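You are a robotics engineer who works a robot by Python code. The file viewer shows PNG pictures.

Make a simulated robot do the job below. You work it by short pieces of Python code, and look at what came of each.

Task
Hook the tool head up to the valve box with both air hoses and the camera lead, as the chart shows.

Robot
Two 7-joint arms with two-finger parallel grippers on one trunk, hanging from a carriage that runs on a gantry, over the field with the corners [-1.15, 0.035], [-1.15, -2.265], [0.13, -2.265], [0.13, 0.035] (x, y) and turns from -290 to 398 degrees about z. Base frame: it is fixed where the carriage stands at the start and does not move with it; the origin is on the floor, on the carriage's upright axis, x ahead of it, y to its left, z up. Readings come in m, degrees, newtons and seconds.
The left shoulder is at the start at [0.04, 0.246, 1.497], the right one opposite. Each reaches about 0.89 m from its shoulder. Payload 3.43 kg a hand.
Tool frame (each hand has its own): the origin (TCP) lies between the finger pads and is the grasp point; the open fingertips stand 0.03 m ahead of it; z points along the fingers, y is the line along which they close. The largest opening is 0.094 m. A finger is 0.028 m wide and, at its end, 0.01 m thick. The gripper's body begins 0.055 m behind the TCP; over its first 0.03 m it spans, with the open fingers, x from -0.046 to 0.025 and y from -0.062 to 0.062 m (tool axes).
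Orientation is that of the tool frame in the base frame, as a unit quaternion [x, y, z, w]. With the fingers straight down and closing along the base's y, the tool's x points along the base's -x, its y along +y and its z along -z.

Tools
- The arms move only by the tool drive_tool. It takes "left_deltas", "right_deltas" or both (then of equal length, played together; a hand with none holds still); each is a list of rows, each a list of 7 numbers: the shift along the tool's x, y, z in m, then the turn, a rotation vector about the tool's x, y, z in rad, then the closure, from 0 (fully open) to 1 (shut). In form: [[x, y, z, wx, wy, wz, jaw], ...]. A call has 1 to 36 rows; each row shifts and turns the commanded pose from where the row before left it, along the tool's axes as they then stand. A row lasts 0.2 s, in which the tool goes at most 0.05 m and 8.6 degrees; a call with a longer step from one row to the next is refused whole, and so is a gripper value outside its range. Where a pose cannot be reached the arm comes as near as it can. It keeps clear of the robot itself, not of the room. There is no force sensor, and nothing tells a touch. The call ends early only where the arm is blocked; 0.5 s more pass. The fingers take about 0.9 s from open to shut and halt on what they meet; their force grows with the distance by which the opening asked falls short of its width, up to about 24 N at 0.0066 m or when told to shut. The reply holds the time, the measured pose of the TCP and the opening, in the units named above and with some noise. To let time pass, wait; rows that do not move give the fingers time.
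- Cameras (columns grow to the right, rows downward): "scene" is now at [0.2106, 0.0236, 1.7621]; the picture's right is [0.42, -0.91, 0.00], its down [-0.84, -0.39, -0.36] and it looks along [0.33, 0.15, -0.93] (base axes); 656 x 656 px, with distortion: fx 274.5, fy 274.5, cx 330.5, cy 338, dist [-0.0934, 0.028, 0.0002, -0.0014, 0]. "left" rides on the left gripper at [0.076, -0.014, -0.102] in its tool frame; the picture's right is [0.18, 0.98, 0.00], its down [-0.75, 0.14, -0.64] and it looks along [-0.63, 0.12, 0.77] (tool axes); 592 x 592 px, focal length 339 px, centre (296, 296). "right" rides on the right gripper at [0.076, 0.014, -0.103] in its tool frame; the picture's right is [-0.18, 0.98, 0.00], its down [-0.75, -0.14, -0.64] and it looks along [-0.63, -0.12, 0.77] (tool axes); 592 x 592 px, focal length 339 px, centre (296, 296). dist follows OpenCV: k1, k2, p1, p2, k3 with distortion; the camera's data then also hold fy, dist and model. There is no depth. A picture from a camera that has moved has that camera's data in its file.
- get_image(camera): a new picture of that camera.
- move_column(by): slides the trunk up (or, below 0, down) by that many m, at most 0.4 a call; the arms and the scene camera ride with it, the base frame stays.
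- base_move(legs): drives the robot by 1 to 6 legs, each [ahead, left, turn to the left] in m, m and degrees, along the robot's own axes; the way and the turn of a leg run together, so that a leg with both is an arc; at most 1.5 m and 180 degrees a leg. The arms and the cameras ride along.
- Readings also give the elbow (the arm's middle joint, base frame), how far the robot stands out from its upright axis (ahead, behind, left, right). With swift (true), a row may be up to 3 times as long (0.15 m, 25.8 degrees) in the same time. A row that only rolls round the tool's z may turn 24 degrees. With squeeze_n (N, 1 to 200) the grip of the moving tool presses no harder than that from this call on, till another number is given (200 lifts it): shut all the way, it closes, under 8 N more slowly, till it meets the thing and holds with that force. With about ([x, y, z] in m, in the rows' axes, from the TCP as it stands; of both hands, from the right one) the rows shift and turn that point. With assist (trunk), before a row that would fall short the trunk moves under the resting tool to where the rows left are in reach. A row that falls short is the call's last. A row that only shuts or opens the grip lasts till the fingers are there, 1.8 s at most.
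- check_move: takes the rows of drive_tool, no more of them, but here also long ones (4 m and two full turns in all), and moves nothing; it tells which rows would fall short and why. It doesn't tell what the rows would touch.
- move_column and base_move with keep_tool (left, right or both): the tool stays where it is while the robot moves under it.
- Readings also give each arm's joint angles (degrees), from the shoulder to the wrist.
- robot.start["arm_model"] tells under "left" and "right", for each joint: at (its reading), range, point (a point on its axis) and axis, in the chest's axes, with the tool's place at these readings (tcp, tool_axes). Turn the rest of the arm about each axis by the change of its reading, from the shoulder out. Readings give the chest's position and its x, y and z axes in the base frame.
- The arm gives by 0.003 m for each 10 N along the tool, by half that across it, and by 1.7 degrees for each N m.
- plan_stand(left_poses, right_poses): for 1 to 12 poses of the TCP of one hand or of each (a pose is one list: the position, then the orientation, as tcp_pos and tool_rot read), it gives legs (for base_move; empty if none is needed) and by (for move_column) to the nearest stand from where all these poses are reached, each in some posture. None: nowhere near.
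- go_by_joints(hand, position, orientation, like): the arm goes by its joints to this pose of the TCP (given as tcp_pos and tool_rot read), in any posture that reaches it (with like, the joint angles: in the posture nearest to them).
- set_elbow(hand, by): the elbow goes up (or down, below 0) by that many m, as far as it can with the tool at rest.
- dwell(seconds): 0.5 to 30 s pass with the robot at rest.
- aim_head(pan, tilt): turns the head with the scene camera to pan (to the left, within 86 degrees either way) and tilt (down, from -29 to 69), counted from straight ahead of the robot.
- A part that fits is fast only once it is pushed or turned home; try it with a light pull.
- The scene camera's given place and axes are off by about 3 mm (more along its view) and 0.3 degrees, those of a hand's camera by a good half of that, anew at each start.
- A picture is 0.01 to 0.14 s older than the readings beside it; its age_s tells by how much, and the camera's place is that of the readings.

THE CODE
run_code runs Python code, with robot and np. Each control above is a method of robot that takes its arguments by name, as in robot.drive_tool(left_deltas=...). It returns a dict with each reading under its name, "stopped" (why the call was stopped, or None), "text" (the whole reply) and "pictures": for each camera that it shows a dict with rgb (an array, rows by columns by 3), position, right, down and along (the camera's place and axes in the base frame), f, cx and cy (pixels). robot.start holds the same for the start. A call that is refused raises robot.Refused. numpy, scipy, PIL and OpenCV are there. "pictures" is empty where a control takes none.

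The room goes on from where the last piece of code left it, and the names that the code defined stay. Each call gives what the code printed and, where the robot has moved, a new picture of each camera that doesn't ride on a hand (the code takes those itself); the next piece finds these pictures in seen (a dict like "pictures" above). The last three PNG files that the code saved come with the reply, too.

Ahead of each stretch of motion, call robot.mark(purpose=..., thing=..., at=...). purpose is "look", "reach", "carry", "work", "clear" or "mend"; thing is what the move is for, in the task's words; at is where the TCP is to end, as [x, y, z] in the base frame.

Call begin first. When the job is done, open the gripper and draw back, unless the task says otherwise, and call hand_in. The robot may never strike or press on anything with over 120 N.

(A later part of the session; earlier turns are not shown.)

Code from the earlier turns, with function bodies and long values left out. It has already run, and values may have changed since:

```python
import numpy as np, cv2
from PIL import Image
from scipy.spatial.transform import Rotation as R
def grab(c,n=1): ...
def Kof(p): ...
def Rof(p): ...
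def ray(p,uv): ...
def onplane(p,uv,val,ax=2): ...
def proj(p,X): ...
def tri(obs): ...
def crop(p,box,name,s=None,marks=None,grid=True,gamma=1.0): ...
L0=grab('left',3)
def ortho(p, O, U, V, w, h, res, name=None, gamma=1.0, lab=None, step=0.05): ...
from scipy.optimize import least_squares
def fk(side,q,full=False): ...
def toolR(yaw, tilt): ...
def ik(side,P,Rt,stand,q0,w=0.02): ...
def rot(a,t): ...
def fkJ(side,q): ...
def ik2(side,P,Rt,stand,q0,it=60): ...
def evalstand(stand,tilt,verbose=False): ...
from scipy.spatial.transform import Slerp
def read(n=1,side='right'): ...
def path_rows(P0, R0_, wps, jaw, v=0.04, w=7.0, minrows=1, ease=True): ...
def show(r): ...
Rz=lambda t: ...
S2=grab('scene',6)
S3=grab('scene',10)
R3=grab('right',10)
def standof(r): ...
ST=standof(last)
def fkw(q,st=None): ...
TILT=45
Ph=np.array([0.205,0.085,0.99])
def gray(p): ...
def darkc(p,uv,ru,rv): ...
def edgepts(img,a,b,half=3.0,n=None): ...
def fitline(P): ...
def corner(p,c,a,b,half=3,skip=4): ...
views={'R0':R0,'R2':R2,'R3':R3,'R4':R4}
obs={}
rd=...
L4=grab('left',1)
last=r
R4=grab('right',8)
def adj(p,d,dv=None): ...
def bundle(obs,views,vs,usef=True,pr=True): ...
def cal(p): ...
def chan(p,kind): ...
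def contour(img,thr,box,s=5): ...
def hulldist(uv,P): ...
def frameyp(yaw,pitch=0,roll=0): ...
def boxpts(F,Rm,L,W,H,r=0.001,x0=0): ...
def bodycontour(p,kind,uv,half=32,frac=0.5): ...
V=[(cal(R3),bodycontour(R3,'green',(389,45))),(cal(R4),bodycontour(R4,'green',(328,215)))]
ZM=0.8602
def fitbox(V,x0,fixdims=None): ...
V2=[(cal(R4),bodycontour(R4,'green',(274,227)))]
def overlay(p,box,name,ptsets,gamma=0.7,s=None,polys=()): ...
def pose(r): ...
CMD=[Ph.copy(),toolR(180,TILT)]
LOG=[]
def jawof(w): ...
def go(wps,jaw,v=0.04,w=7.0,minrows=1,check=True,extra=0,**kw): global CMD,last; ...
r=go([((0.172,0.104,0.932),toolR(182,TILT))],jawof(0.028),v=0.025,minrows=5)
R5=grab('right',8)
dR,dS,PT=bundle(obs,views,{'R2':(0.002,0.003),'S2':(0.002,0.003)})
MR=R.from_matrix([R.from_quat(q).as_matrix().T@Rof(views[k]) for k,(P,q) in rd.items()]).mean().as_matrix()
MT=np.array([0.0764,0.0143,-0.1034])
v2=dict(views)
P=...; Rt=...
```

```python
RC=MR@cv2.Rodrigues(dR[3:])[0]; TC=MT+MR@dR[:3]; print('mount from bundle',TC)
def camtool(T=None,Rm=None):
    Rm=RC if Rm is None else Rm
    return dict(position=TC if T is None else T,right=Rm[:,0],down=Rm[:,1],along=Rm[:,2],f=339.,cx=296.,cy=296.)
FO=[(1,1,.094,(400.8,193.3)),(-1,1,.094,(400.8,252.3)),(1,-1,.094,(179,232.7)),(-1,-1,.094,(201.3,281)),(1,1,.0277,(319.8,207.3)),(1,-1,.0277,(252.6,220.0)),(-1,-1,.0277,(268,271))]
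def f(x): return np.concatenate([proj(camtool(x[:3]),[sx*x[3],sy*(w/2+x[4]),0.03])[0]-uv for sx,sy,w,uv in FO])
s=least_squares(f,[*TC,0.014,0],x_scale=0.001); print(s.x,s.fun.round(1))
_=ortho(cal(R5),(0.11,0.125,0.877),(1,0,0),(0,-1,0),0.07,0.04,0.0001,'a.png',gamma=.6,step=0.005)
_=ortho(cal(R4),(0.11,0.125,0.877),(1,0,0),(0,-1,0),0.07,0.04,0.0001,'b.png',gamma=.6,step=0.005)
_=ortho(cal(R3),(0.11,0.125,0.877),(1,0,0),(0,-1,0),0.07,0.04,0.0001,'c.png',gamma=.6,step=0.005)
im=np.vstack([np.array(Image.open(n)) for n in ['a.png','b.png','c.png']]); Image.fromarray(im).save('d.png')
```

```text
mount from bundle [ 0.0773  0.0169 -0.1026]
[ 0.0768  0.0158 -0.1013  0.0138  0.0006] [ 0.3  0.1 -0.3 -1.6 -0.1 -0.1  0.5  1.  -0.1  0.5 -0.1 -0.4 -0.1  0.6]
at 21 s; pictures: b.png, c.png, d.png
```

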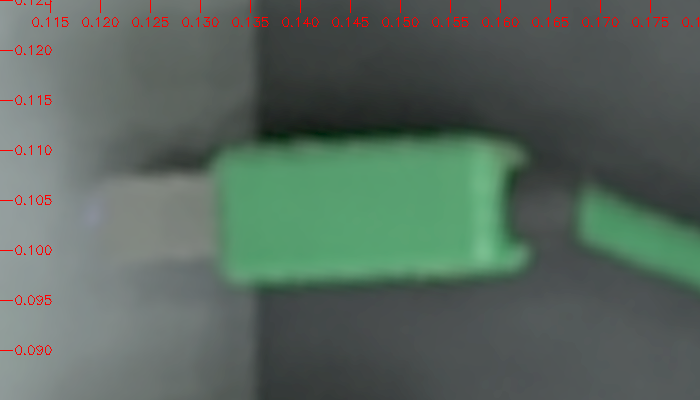

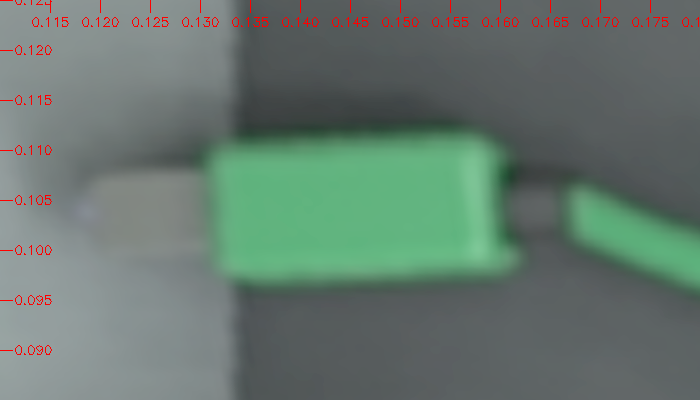

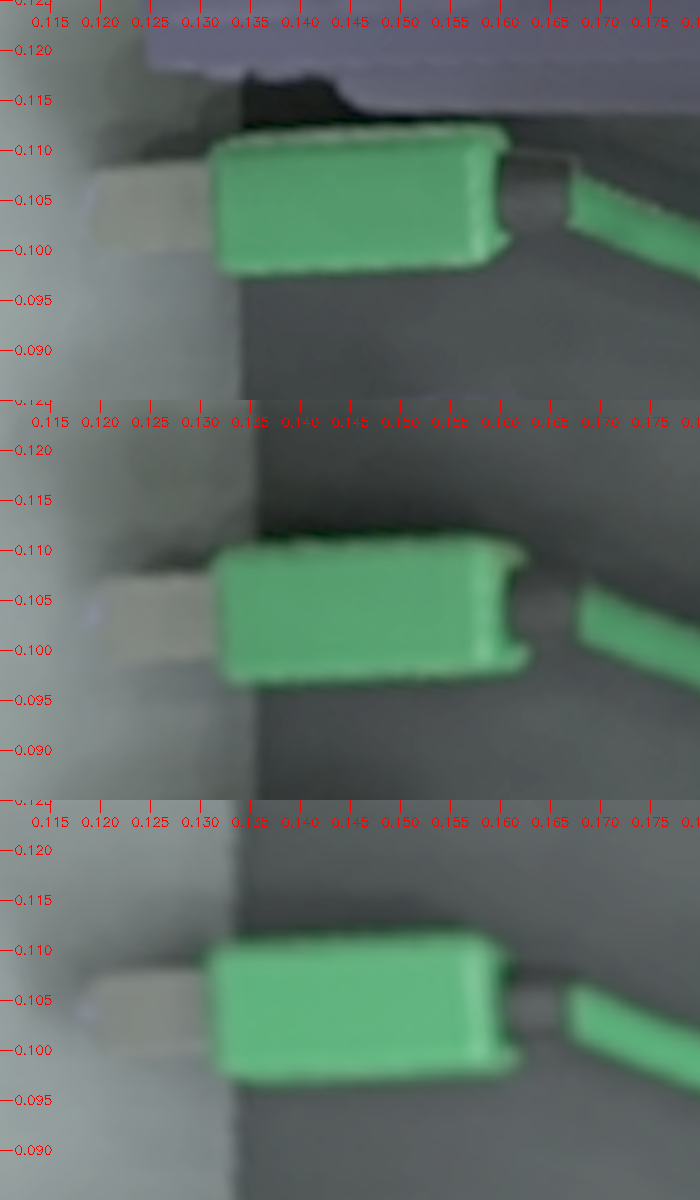

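```python
TCf=np.array([0.0770,0.0160,-0.1018])
def toolpose(p):
    q=cal(p); Rt=Rof(q)@RC.T; return q['position']-Rt@TCf,Rt
def tocmd(P,Rm,p):
    # command that brings the camera-derived tool pose to (P,Rm), given the picture p taken at the present command
    Pn,Rn=toolpose(p); return (np.array(P)+(CMD[0]-Pn), CMD[1]@Rn.T@Rm)
def grasp_pose(Ffront,yaw,zmat,back=0.0225,clear=0.0022):
    Rt=toolR(yaw,TILT); d=np.array([np.cos(np.radians(yaw)),np.sin(np.radians(yaw)),0])
    low=np.array([Ffront[0],Ffront[1],zmat+clear])-back*d
    return low-Rt@np.array([-0.014,0,0.03]),Rt
Pn,Rn=toolpose(R5); print(Pn,CMD[0],np.degrees(R.from_matrix(Rn@CMD[1].T).as_rotvec()))
Pg,Rg=grasp_pose((0.1312,0.1040),182.3,ZM); print(Pg)
r=go([tocmd(Pg,Rg,R5)],jawof(0.028),v=0.015,minrows=4)
R6=grab('right',6); views['R6']=R6; print(toolpose(R6)[0])
crop(R6,(200,130,380,310),'b.png',gamma=.6); crop(R6,(0,0,592,400),'a.png',gamma=.8)
```

```text
[0.1716 0.1052 0.9328] [0.172 0.104 0.932] [ 0.2531 -0.0525 -0.1432]
[0.165  0.1054 0.8935]
t 22.1 rows 5 stopped None tcp [0.1645 0.1052 0.892 ] err mm [-0.9  1.1 -0.7] rot err [ 0.08  0.38 -0.14] w 0.0273 q [61.2, 33.3, -103.8, 63.6, -24.0, 26.8, -137.5]
[0.1643 0.1069 0.8949]
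at 22 s; pictures: scene, b.png, a.png
```

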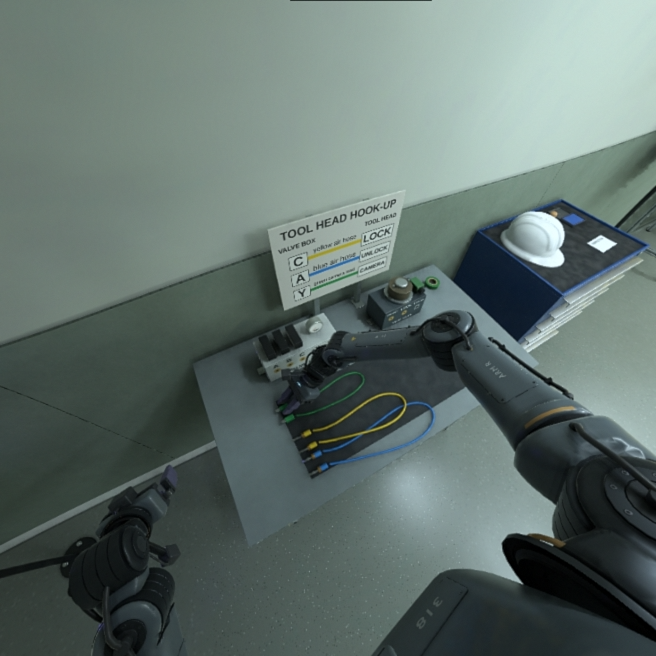

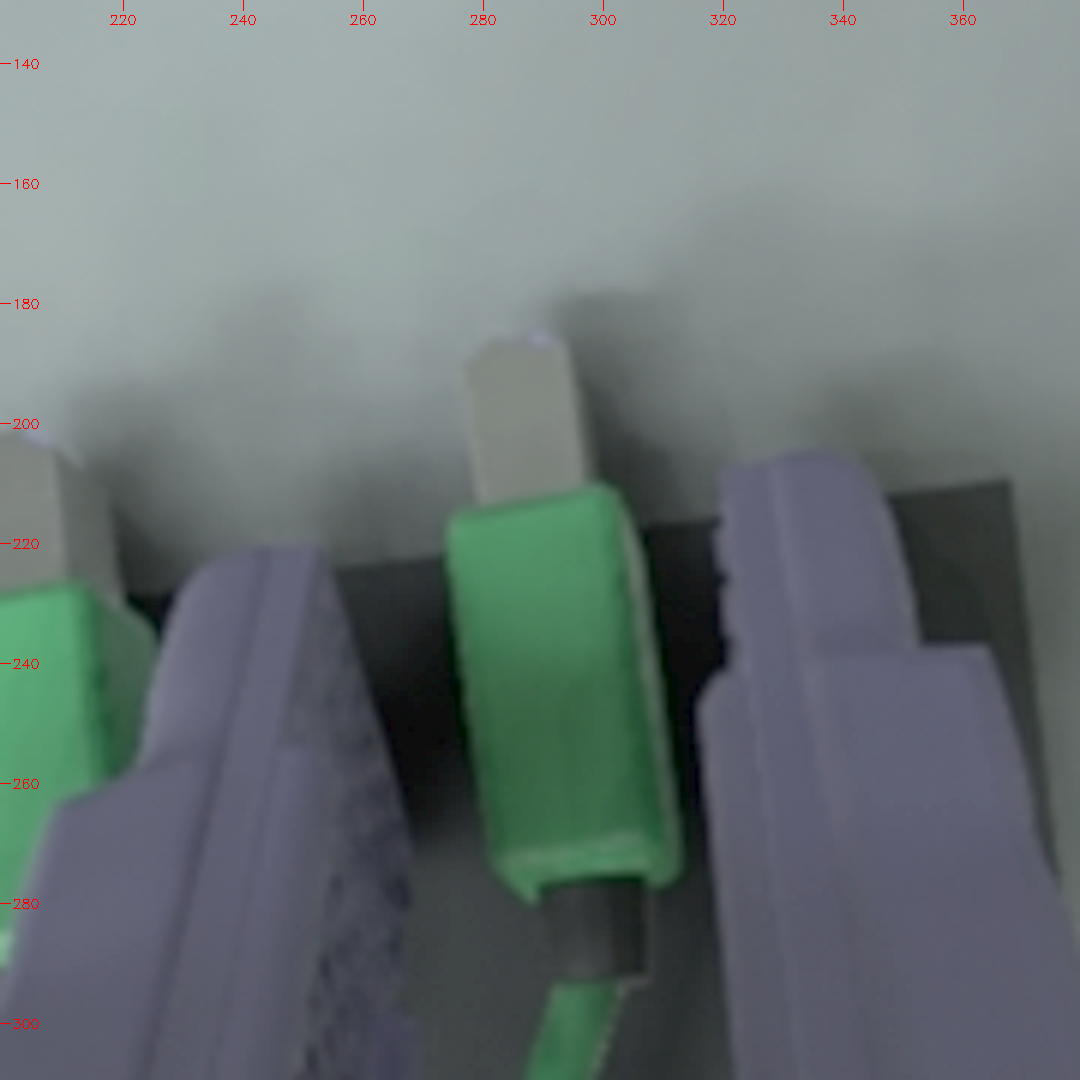

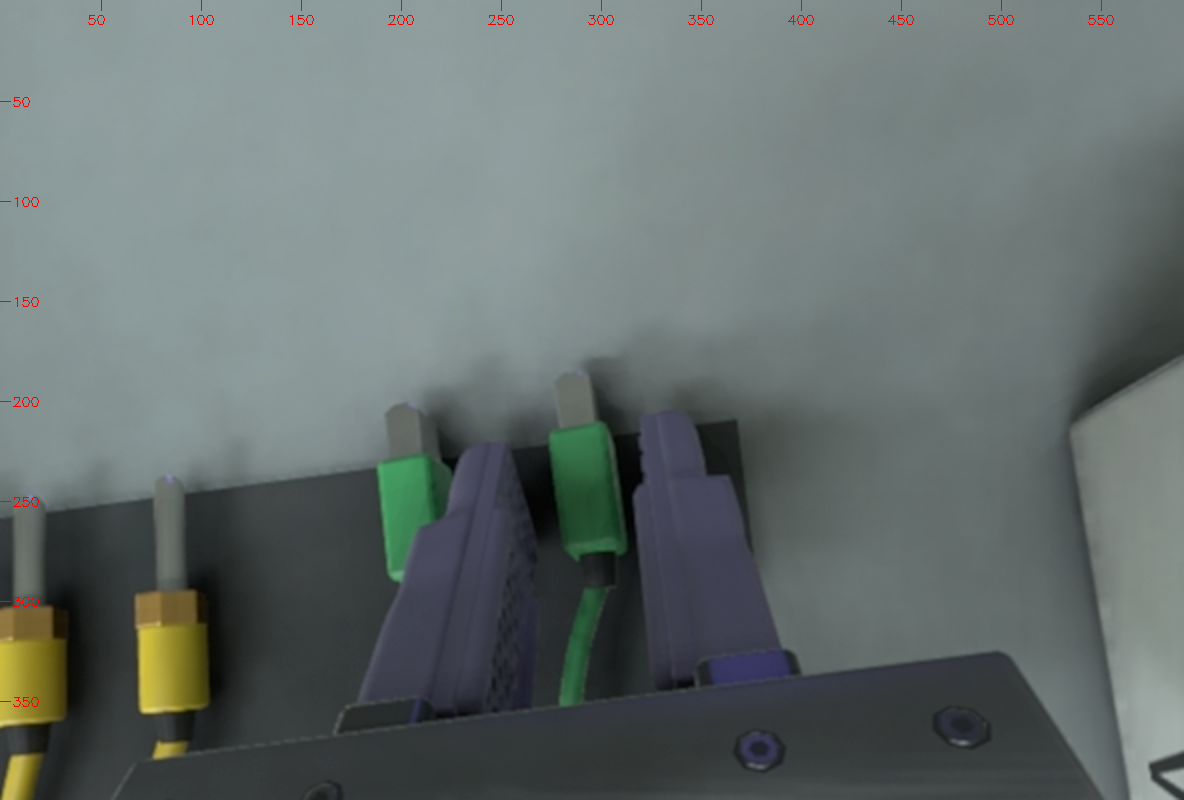

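```python
R6=grab('right',12); views['R6']=R6
_=ortho(cal(R3),(0.24,0.2101,0.94),(1,0,0),(0,0,-1),0.145,0.05,0.000125,'a.png',gamma=1,step=0.005)
crop(R6,(180,190,240,250),'b.png',gamma=.7)
_=ortho(cal(R6),(0.11,0.125,0.874),(1,0,0),(0,-1,0),0.07,0.08,0.0001,'c.png',gamma=.6,step=0.005)
print(cal(R6)['position'])
```

```text
[0.1819 0.1239 1.0212]
at 22 s; pictures: a.png, b.png, c.png
```

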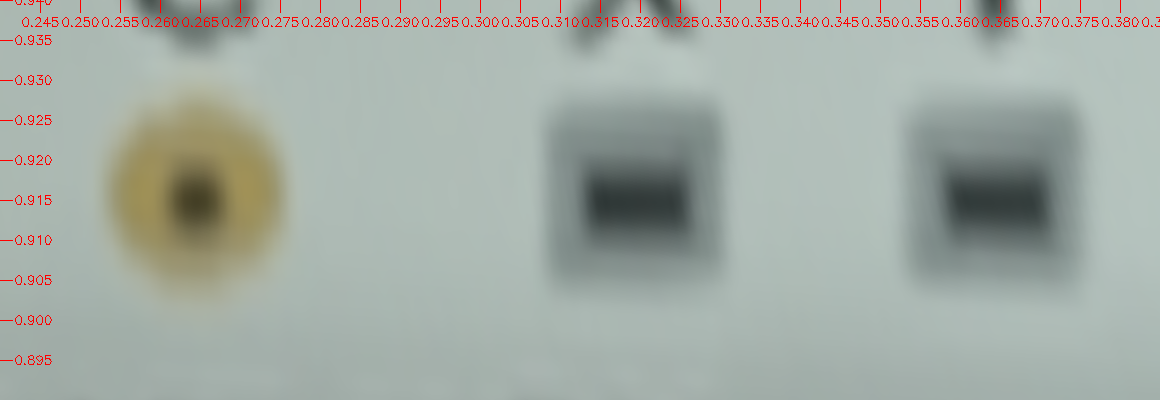

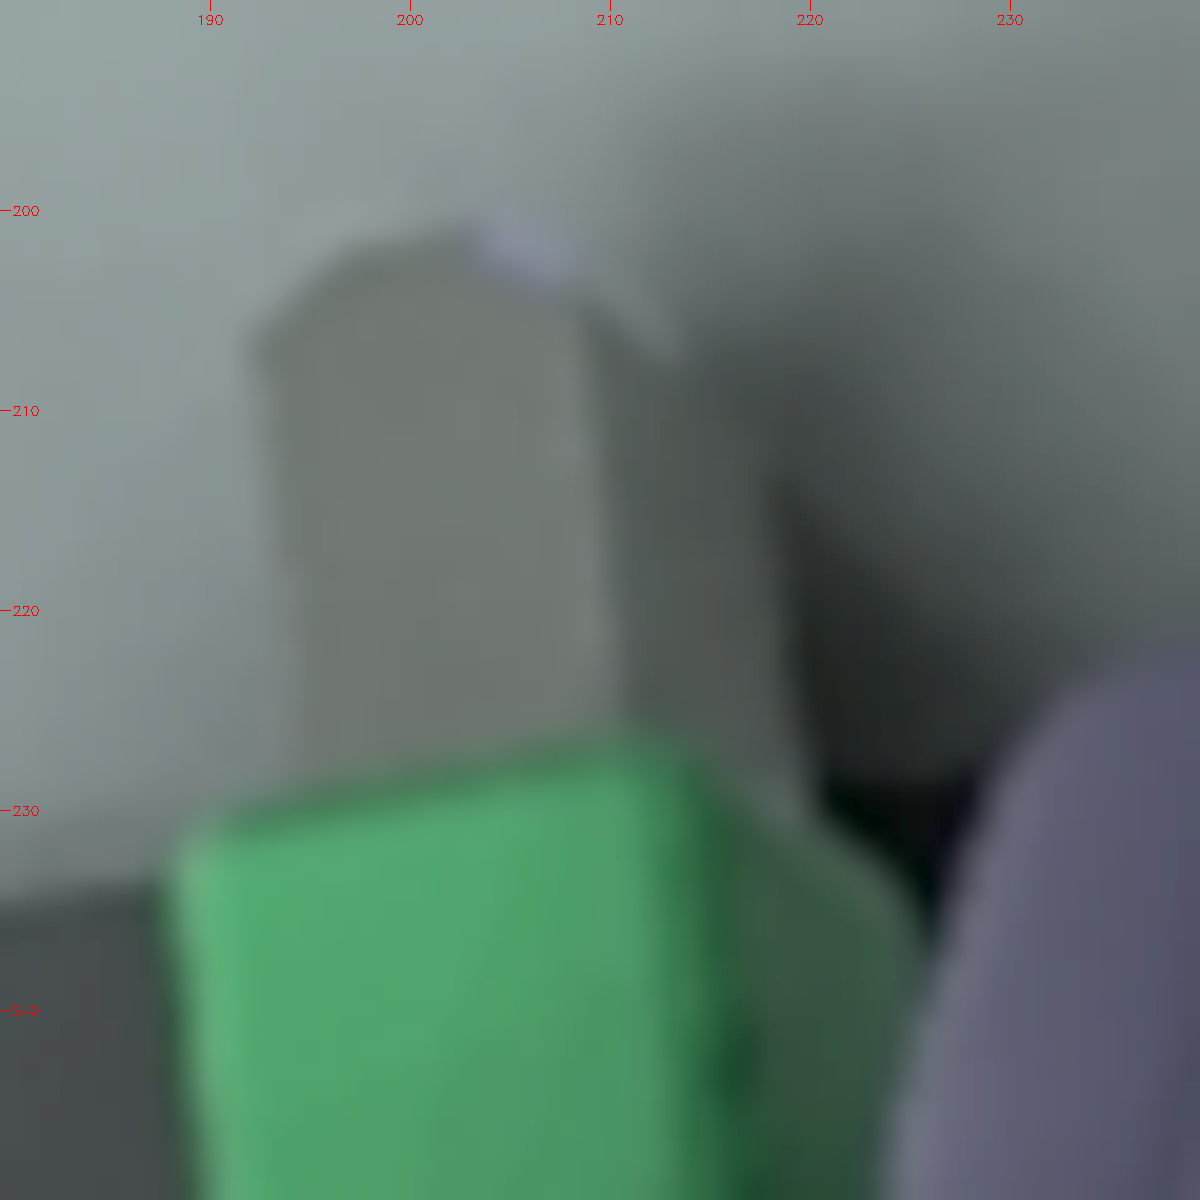

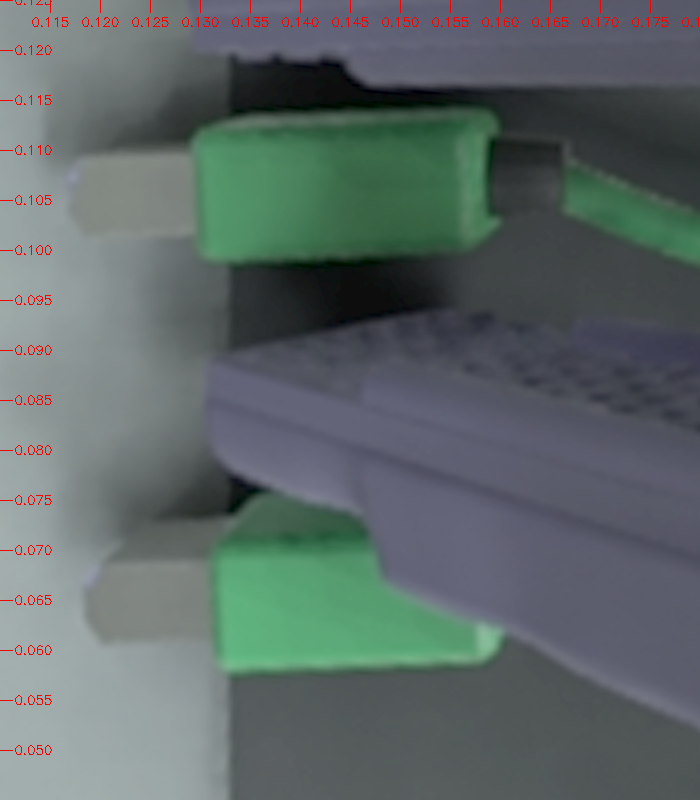

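```python
def calS(p): return adj(p,dS)
S6=grab('scene',25)
ims=[]
for p in [S6,S3,S2]:
    a=ortho(calS(p),(0.59,0.2101,0.96),(1,0,0),(0,0,-1),0.2,0.075,0.00025,'a.png',gamma=.7,step=0.01); A_=np.array(Image.open('a.png'))
    b=ortho(calS(p),(0.295,0.2101,0.96),(1,0,0),(0,0,-1),0.1,0.075,0.00025,'a.png',gamma=1,step=0.01); B_=np.array(Image.open('a.png'))
    ims.append(np.hstack([B_,A_]))
Image.fromarray(np.vstack(ims)).save('b.png')
crop(S6,(90,450,200,600),'c.png',gamma=.6)
```

```text
at 22 s; pictures: a.png, b.png, c.png
```

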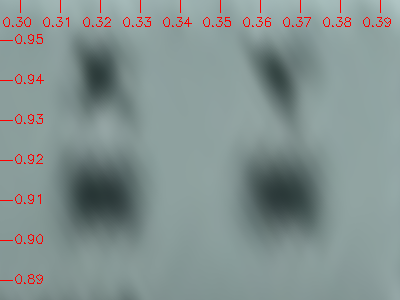

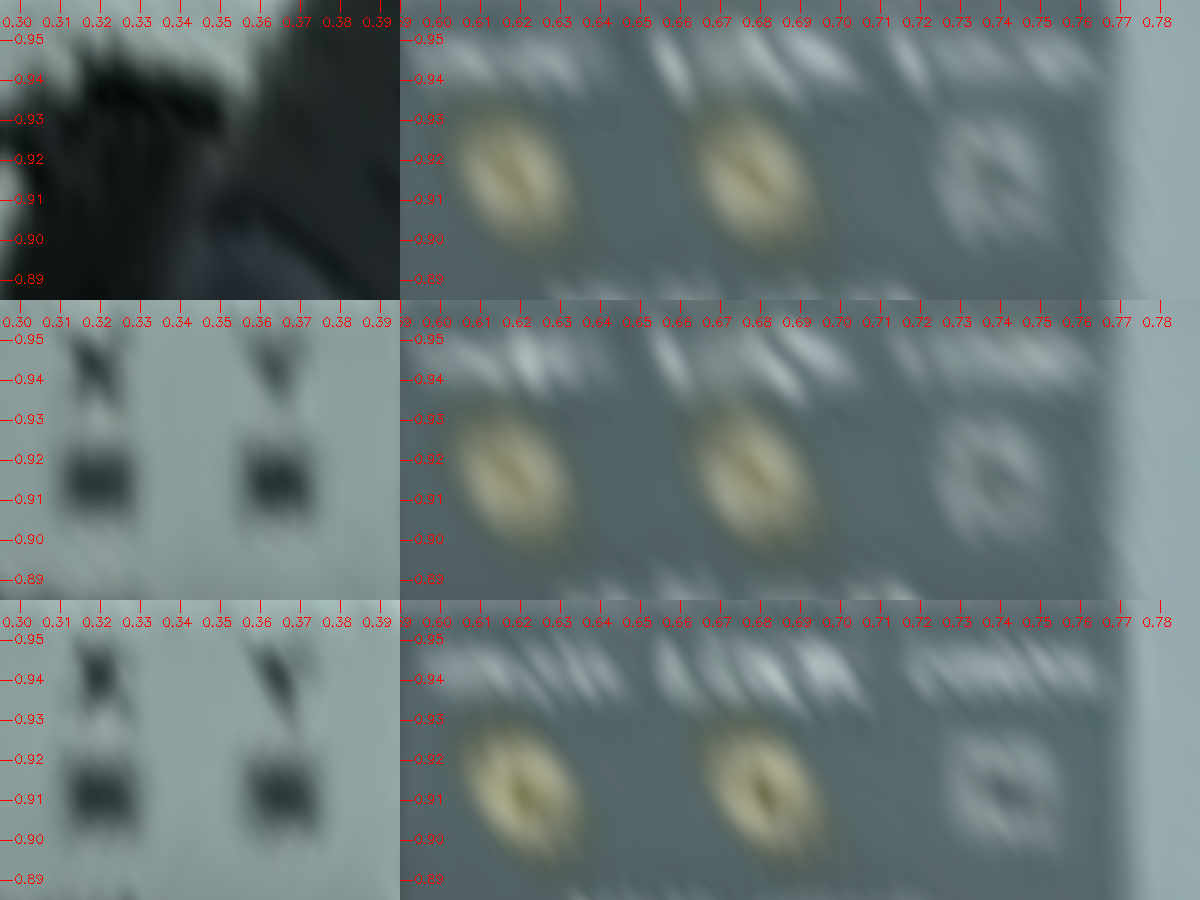

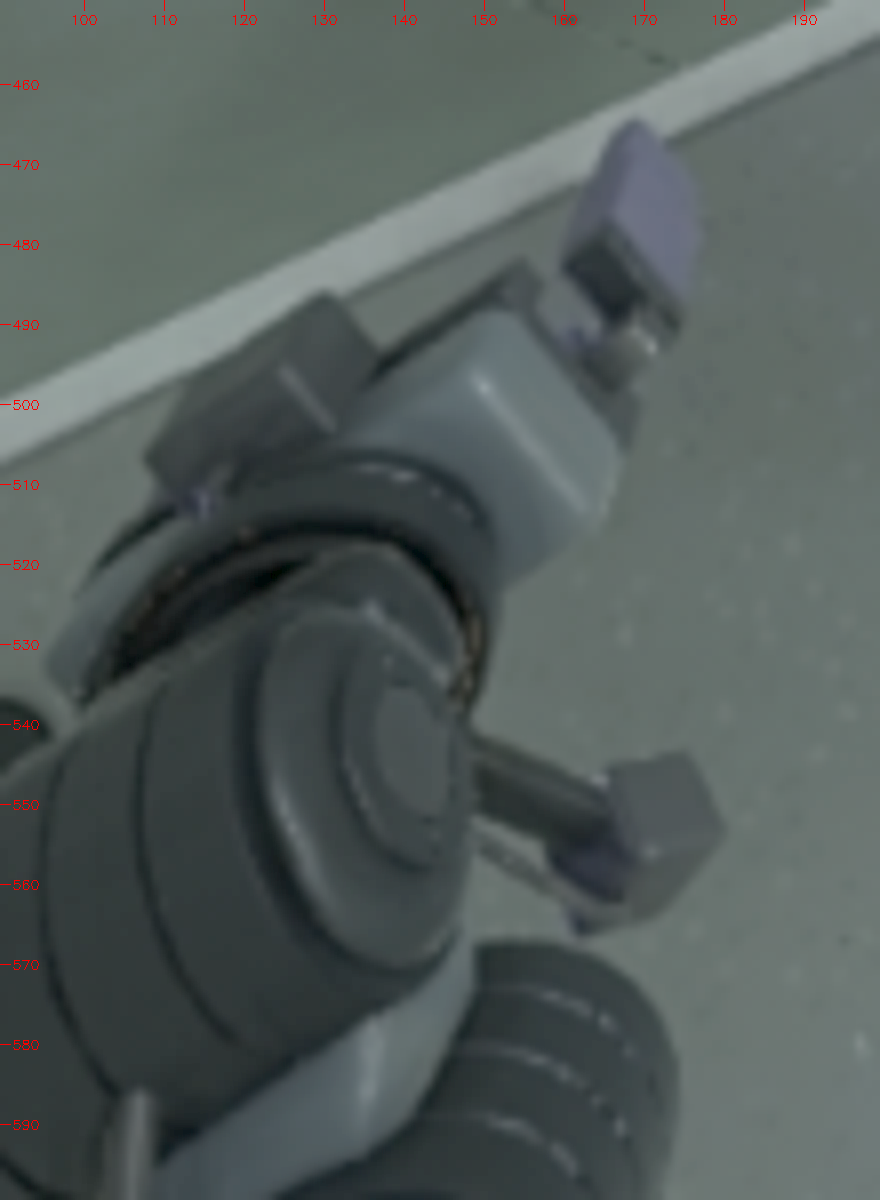

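```python
def leftR(psi,alpha,roll):
    d=frameyp(psi,alpha)[:,0]; z=-d; x=np.array([0,0,-1.]); x=x-(x@z)*z; x/=np.linalg.norm(x)
    return np.array([x,np.cross(z,x),z]).T@rot([0,0,1],np.radians(roll))
qL=np.array(last['left_joint angles']); qR=np.array(last['right_joint angles'])
for F,psi,al in [((0.13,0.07,0.98),195,15),((0.13,0.06,0.98),205,15),((0.13,0.05,0.98),215,20),((0.14,0.06,0.97),205,25),((0.13,0.08,0.98),185,20)]:
    d=frameyp(psi,al)[:,0]; F=np.array(F)
    Rr=toolR(psi,TILT+al); Pr=F-Rr@np.array([0.0065,0,0.041])
    q,e,mg,el=ik2('right',Pr,Rr,ST,qR); print(F,psi,al,'R',q.round(0),round(e,4),round(mg),el.round(2))
    for roll in (0,90,-90):
        q,e,mg,el=ik2('left',F+0.033*d,leftR(psi,al,roll),ST,qL); print('      L',roll,q.round(0),round(e,4),round(mg),el.round(2))
```

```text
[0.13 0.07 0.98] 195 15 R [  71.   41. -109.   74.  -19.   45. -138.] 0.0 34 [ 0.51 -0.08  1.32]
      L 0 [ 34.  17. -51.  66. -46.  19.  17.] 0.0 38 [-0.24 -0.27  1.16]
      L 90 [ 40.  22. -66.  69. -33.  25. -62.] 0.0 45 [-0.26 -0.25  1.18]
      L -90 [  37.  -23.   46.   60.   84. -111. -102.] 0.1985 0 [-0.05 -0.23  1.17]
[0.13 0.06 0.98] 205 15 R [  75.   35. -118.   68.  -19.   55. -141.] 0.0 29 [ 0.48 -0.07  1.33]
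      L 0 [ 22.  18. -42.  78. -40.   7.  17.] 0.0 41 [-0.23 -0.32  1.12]
      L 90 [ 30.  25. -60.  80. -25.  13. -60.] 0.0 48 [-0.27 -0.3   1.15]
      L -90 [  29.  -23.   40.   76.   84. -113. -101.] 0.2494 0 [-0.04 -0.26  1.15]
[0.13 0.05 0.98] 215 20 R [  75.   27. -126.   56.  -10.   71. -140.] 0.0 21 [ 0.44 -0.05  1.32]
      L 0 [ 13.  17. -39.  90. -32.  -9.  19.] 0.0 40 [-0.23 -0.37  1.1 ]
      L 90 [ 25.  27. -60.  91. -17.  -4. -57.] 0.0 50 [-0.28 -0.33  1.14]
      L -90 [  20.  -23.   31.   94.   84. -105.  -95.] 0.3275 0 [-0.03 -0.3   1.13]
[0.14 0.06 0.97] 205 25 R [  68.   33. -118.   57.   -6.   68. -136.] 0.0 29 [ 0.47 -0.07  1.29]
      L 0 [ 25.  17. -44.  81. -42.  -5.  22.] 0.0 40 [-0.23 -0.31  1.13]
      L 90 [ 33.  23. -60.  82. -31.   1. -58.] 0.0 46 [-0.27 -0.29  1.16]
      L -90 [  25.  -23.   31.   83.   84. -102.  -93.] 0.2895 0 [-0.04 -0.28  1.14]
[0.13 0.08 0.98] 185 20 R [  62.   45. -101.   78.  -13.   40. -133.] 0.0 39 [ 0.54 -0.11  1.29]
      L 0 [  57.  -23.  108.   75.  -70. -115.  -76.] 0.3475 0 [-0.07 -0.17  1.24]
      L 90 [ 52.  17. -78.  58. -38.  35. -62.] 0.0 40 [-0.24 -0.2   1.22]
      L -90 [  45.  -23.   49.   48.   75. -103.  -93.] 0.1512 0 [-0.06 -0.2   1.2 ]
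at 22 s; pictures: none, as the robot has not moved
```

```python
def grip(w,side='right',**kw):
    global last
    j=1.0 if w is None else jawof(w)
    r=robot.drive_tool(**{side+'_deltas':[[0,0,0,0,0,0,j]]},**kw); last=r
    print('t',r['clock'],'stopped',r['stopped'],'wR',r['right_gripper_width'],'wL',r['left_gripper_width'],'R',r['right_tcp_pos'],'L',r['left_tcp_pos']); return r
r=grip(None)
R7=grab('right',6); print(toolpose(R7)[0],CMD[0])
crop(R7,(220,150,370,300),'b.png',gamma=.6)
L7=grab('left',6); crop(L7,(140,170,200,260),'c.png',gamma=.7); crop(L7,(375,205,435,295),'d.png',gamma=.7)
Image.fromarray(np.hstack([np.array(Image.open(n)) for n in ['c.png','d.png']])).save('c.png')
```

```text
t 22.8 stopped None wR 0.0124 wL 0.0941 R [0.1642, 0.1059, 0.8946] L [-0.1844, -0.0159, 1.0814]
[0.1648 0.1055 0.8937] [0.1654 0.1041 0.8927]
at 23 s; pictures: scene, b.png, d.png, c.png
```

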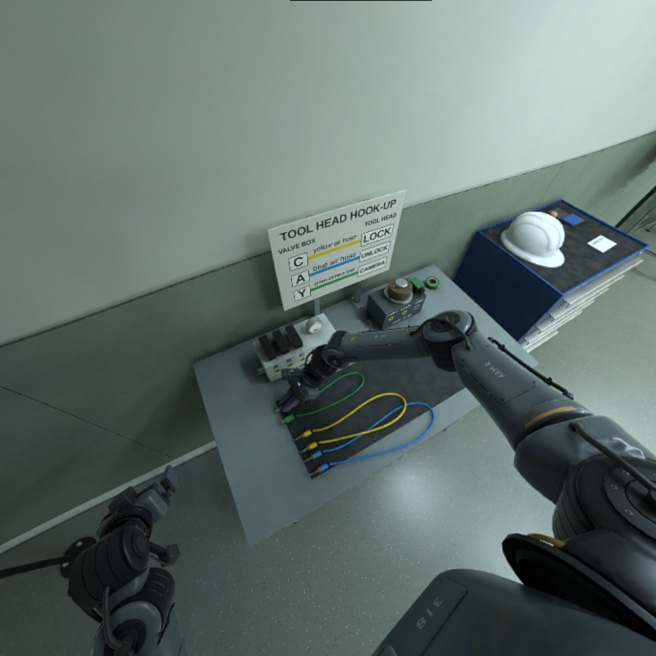

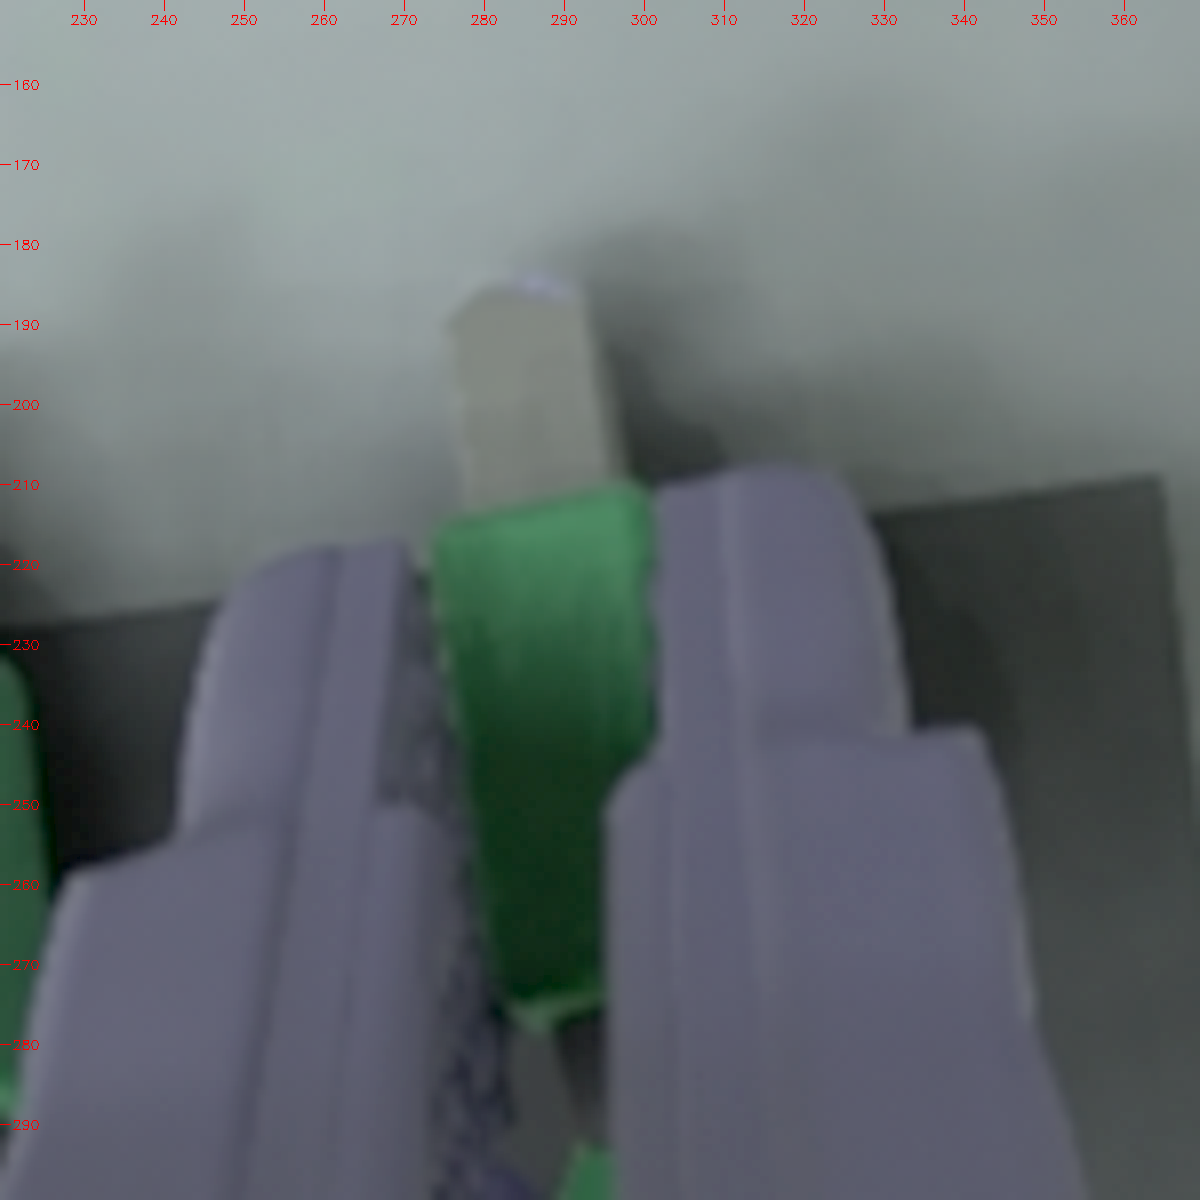

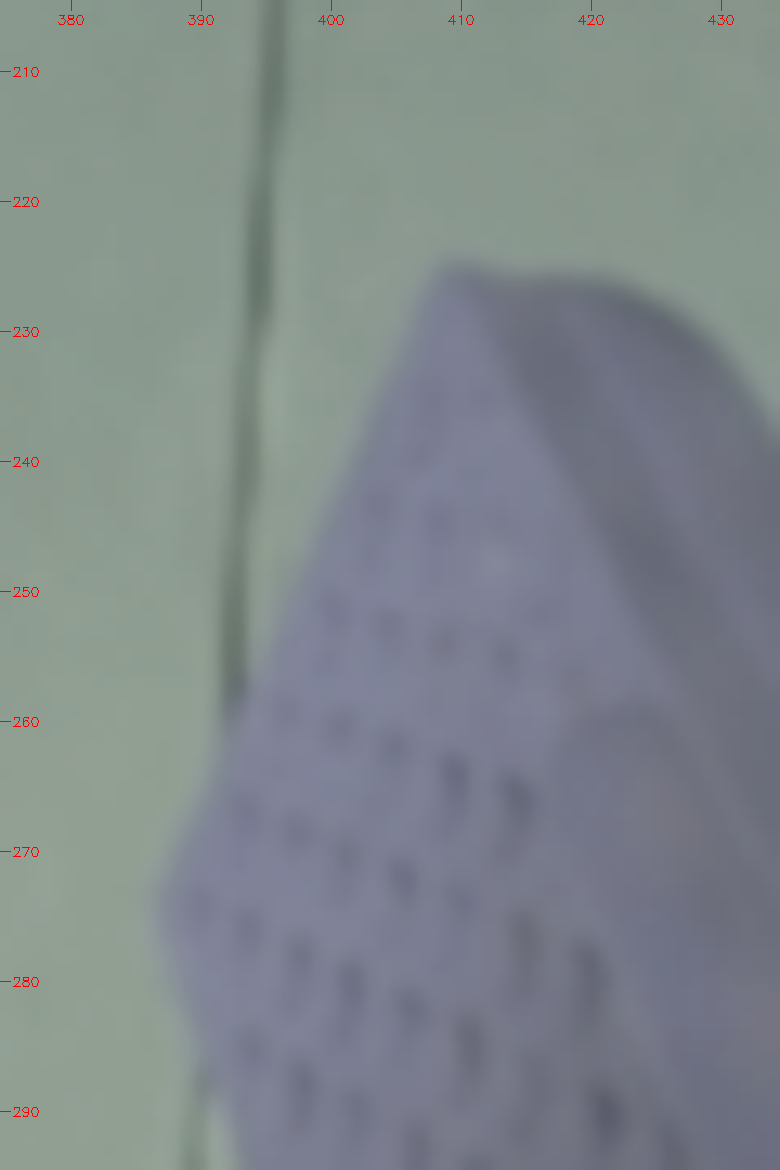

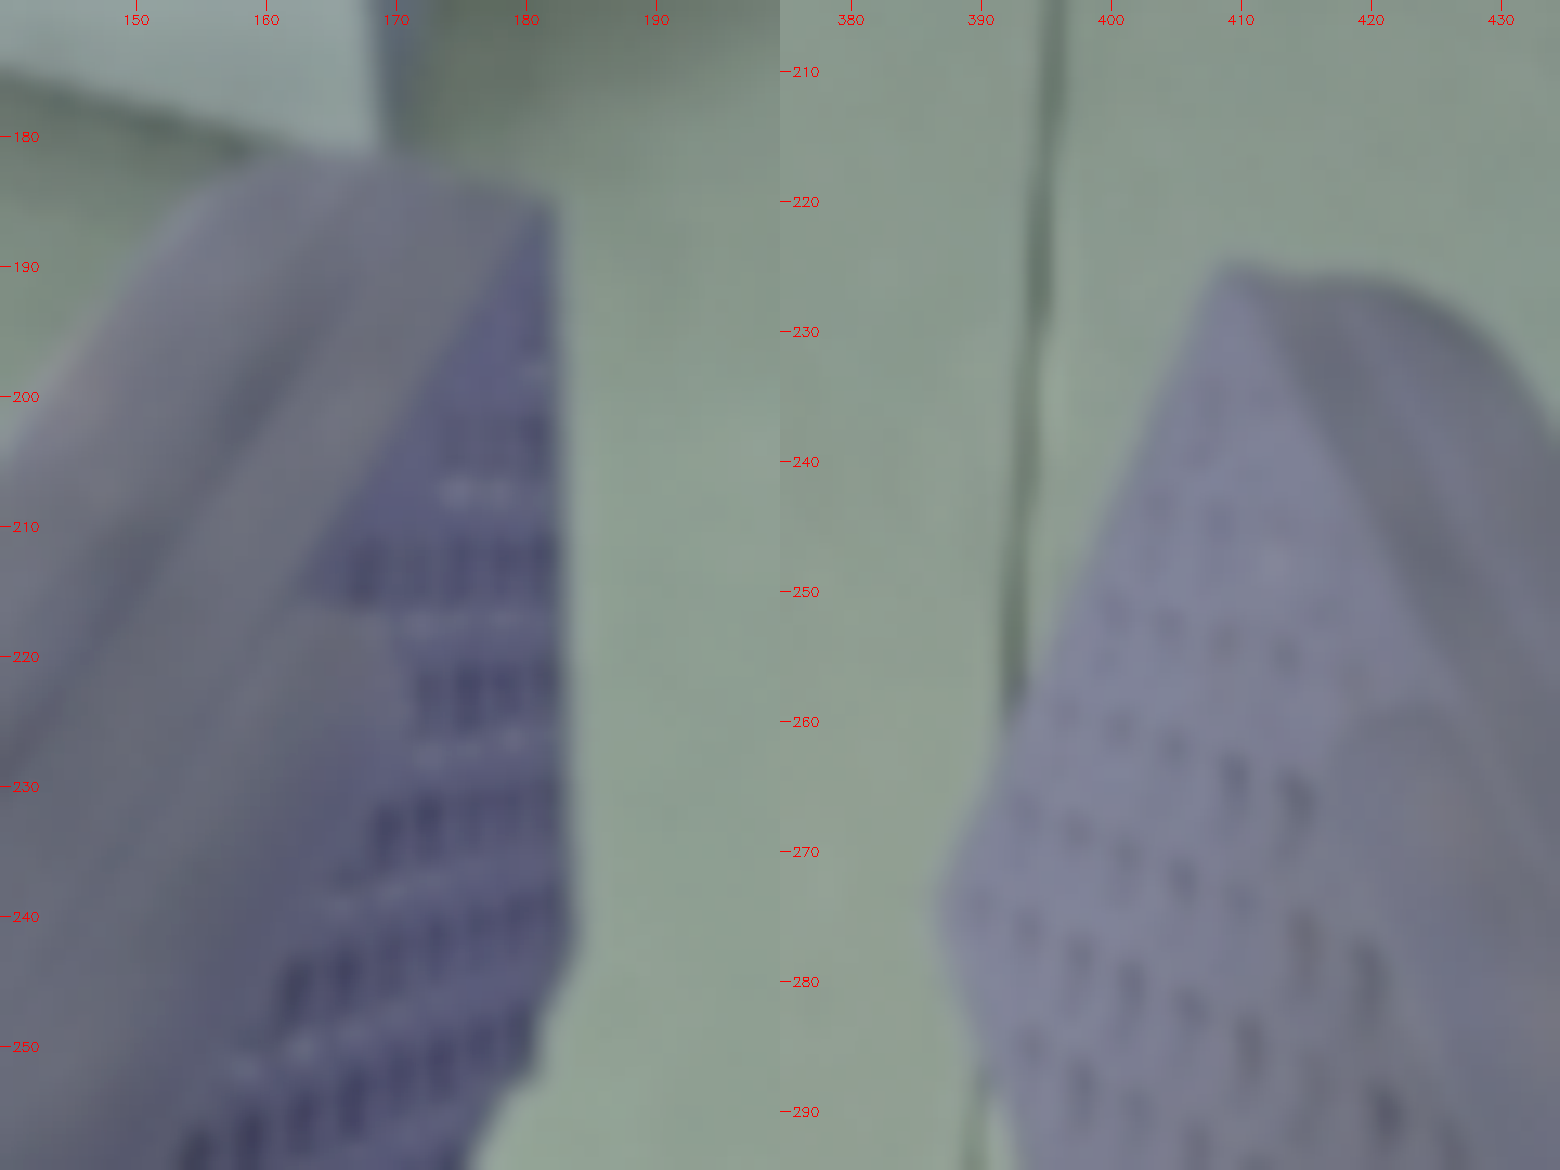

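```python
# left camera mount from its fingertips
lm=[(L0,robot.start['left_tool_rot']),(L4,[0.719,-0.607,-0.26,-0.219]),(L7,last['left_tool_rot'])]
MRL=R.from_matrix([R.from_quat(q).as_matrix().T@Rof(p) for p,q in lm]).mean().as_matrix()
FL=[(1,-1,(182.2,185.0)),(-1,-1,(183.8,242.5)),(1,1,(408.5,224.5)),(-1,1,(386.5,273.5))]
s=least_squares(lambda x:np.concatenate([proj(camtool(x,MRL),[sx*0.0138,sy*0.0476,0.03])[0]-uv for sx,sy,uv in FL]),[0.076,-0.014,-0.102],x_scale=.001)
TLf=s.x; print('left cam in tool',TLf,s.fun.round(1))
CT=camtool(TCf,RC); CTL=camtool(TLf,MRL)
# plug frame in the right tool frame: axis = (x+z)/sqrt2, up = (x-z)/sqrt2
AX=np.array([1,0,1])/2**.5; UP=np.array([1,0,-1])/2**.5; RPT=np.array([AX,np.cross(UP,AX),UP]).T
def toolhit(uv,h,cam=None):
    o,v=ray(cam or CT,uv); X=o+v*(h-o@UP)/(v@UP); return X@RPT
htop=0.878-0.8938
print('front top edge',toolhit((287,212),htop),'tip',toolhit((284.5,185),htop-0.005))
Fp=np.array([toolhit((287,212),htop)[0],0,htop-0.009]); print(Fp)
PSI,AL=198,15; FH=np.array([0.135,0.07,0.98]); dH=frameyp(PSI,AL)[:,0]
RrH=toolR(PSI,TILT+AL); PrH=FH-RrH@RPT@Fp
CML=[np.array([-0.1833,-0.0167,1.0815]),R.from_quat([0.719,-0.607,-0.26,-0.219]).as_matrix()]
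def go2(wR,jR,wL,jL,v=0.04,w=7.5,minrows=1,check=True,**kw):
    global last,CMD,CML
    n=minrows
    for it in range(3):
        a=path_rows(CMD[0],CMD[1],wR,jR,v,w,n) if wR else None; b=path_rows(CML[0],CML[1],wL,jL,v,w,n) if wL else None
        n=max(len(x) for x in (a,b) if x)
    args={}
    if a: args['right_deltas']=a
    if b: args['left_deltas']=b
    if check:
        t=robot.check_move(**args)['text']
        if 'every row is in reach' not in t or 'short' in t: print('NOT RUN:',t); return None
    r=robot.drive_tool(**args,**kw); last=r
    if a: CMD=[np.array(wR[-1][0],float),np.array(wR[-1][1])]
    if b: CML=[np.array(wL[-1][0],float),np.array(wL[-1][1])]
    print('t',r['clock'],'rows',n,'stopped',r['stopped'])
    for sd,C in (('right',CMD),('left',CML)):
        P=np.array(r[sd+'_tcp_pos']);Rm=R.from_quat(r[sd+'_tool_rot']).as_matrix()
        print('  ',sd,P,'err mm',((P-C[0])*1000).round(1),'rot',np.degrees(R.from_matrix(Rm@C[1].T).as_rotvec()).round(2),'w',r[sd+'_gripper_width'],r[sd+'_joint angles'])
    return r
RlH=leftR(PSI,AL,0)
Rmid=Slerp([0,1],R.from_matrix([CMD[1],RrH]))([0.15])[0].as_matrix()
robot.mark(purpose='carry',thing='green camera lead plug, up to the left hand for a quarter turn',at=list(map(float,PrH)))
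r=go2([(CMD[0]+[0,0,0.04],Rmid),(PrH,RrH)],1.0,[(FH+0.068*dH,RlH)],jawof(0.022))
if r:
    R8=grab('right',6); L8=grab('left',6); crop(R8,(150,0,450,300),'a.png',gamma=.7); crop(L8,(150,60,450,360),'b.png',gamma=.7)
```

```text
left cam in tool [ 0.0736 -0.0127 -0.1019] [ 0.2 -0.9  0.3  0.7 -0.  -0.7 -0.5  1.1]
front top edge [ 0.0331 -0.0003 -0.0158] tip [ 0.0475 -0.0003 -0.0208]
[ 0.0331  0.     -0.0248]
t 27.2 rows 14 stopped None
   right [0.1704 0.0815 0.9957] err mm [-1.1 -0.4  0.3] rot [ 0.21 -0.09 -0.17] w 0.0123 [68.9, 39.9, -104.6, 71.1, -28.1, 47.2, -145.0]
   left [0.0725 0.0508 0.9974] err mm [-0.   1.1 -0.2] rot [ 0.1  -0.    0.21] w 0.0221 [23.5, 13.6, -29.2, 70.7, -59.5, 6.3, 8.1]
at 27 s; pictures: scene, a.png, b.png
```

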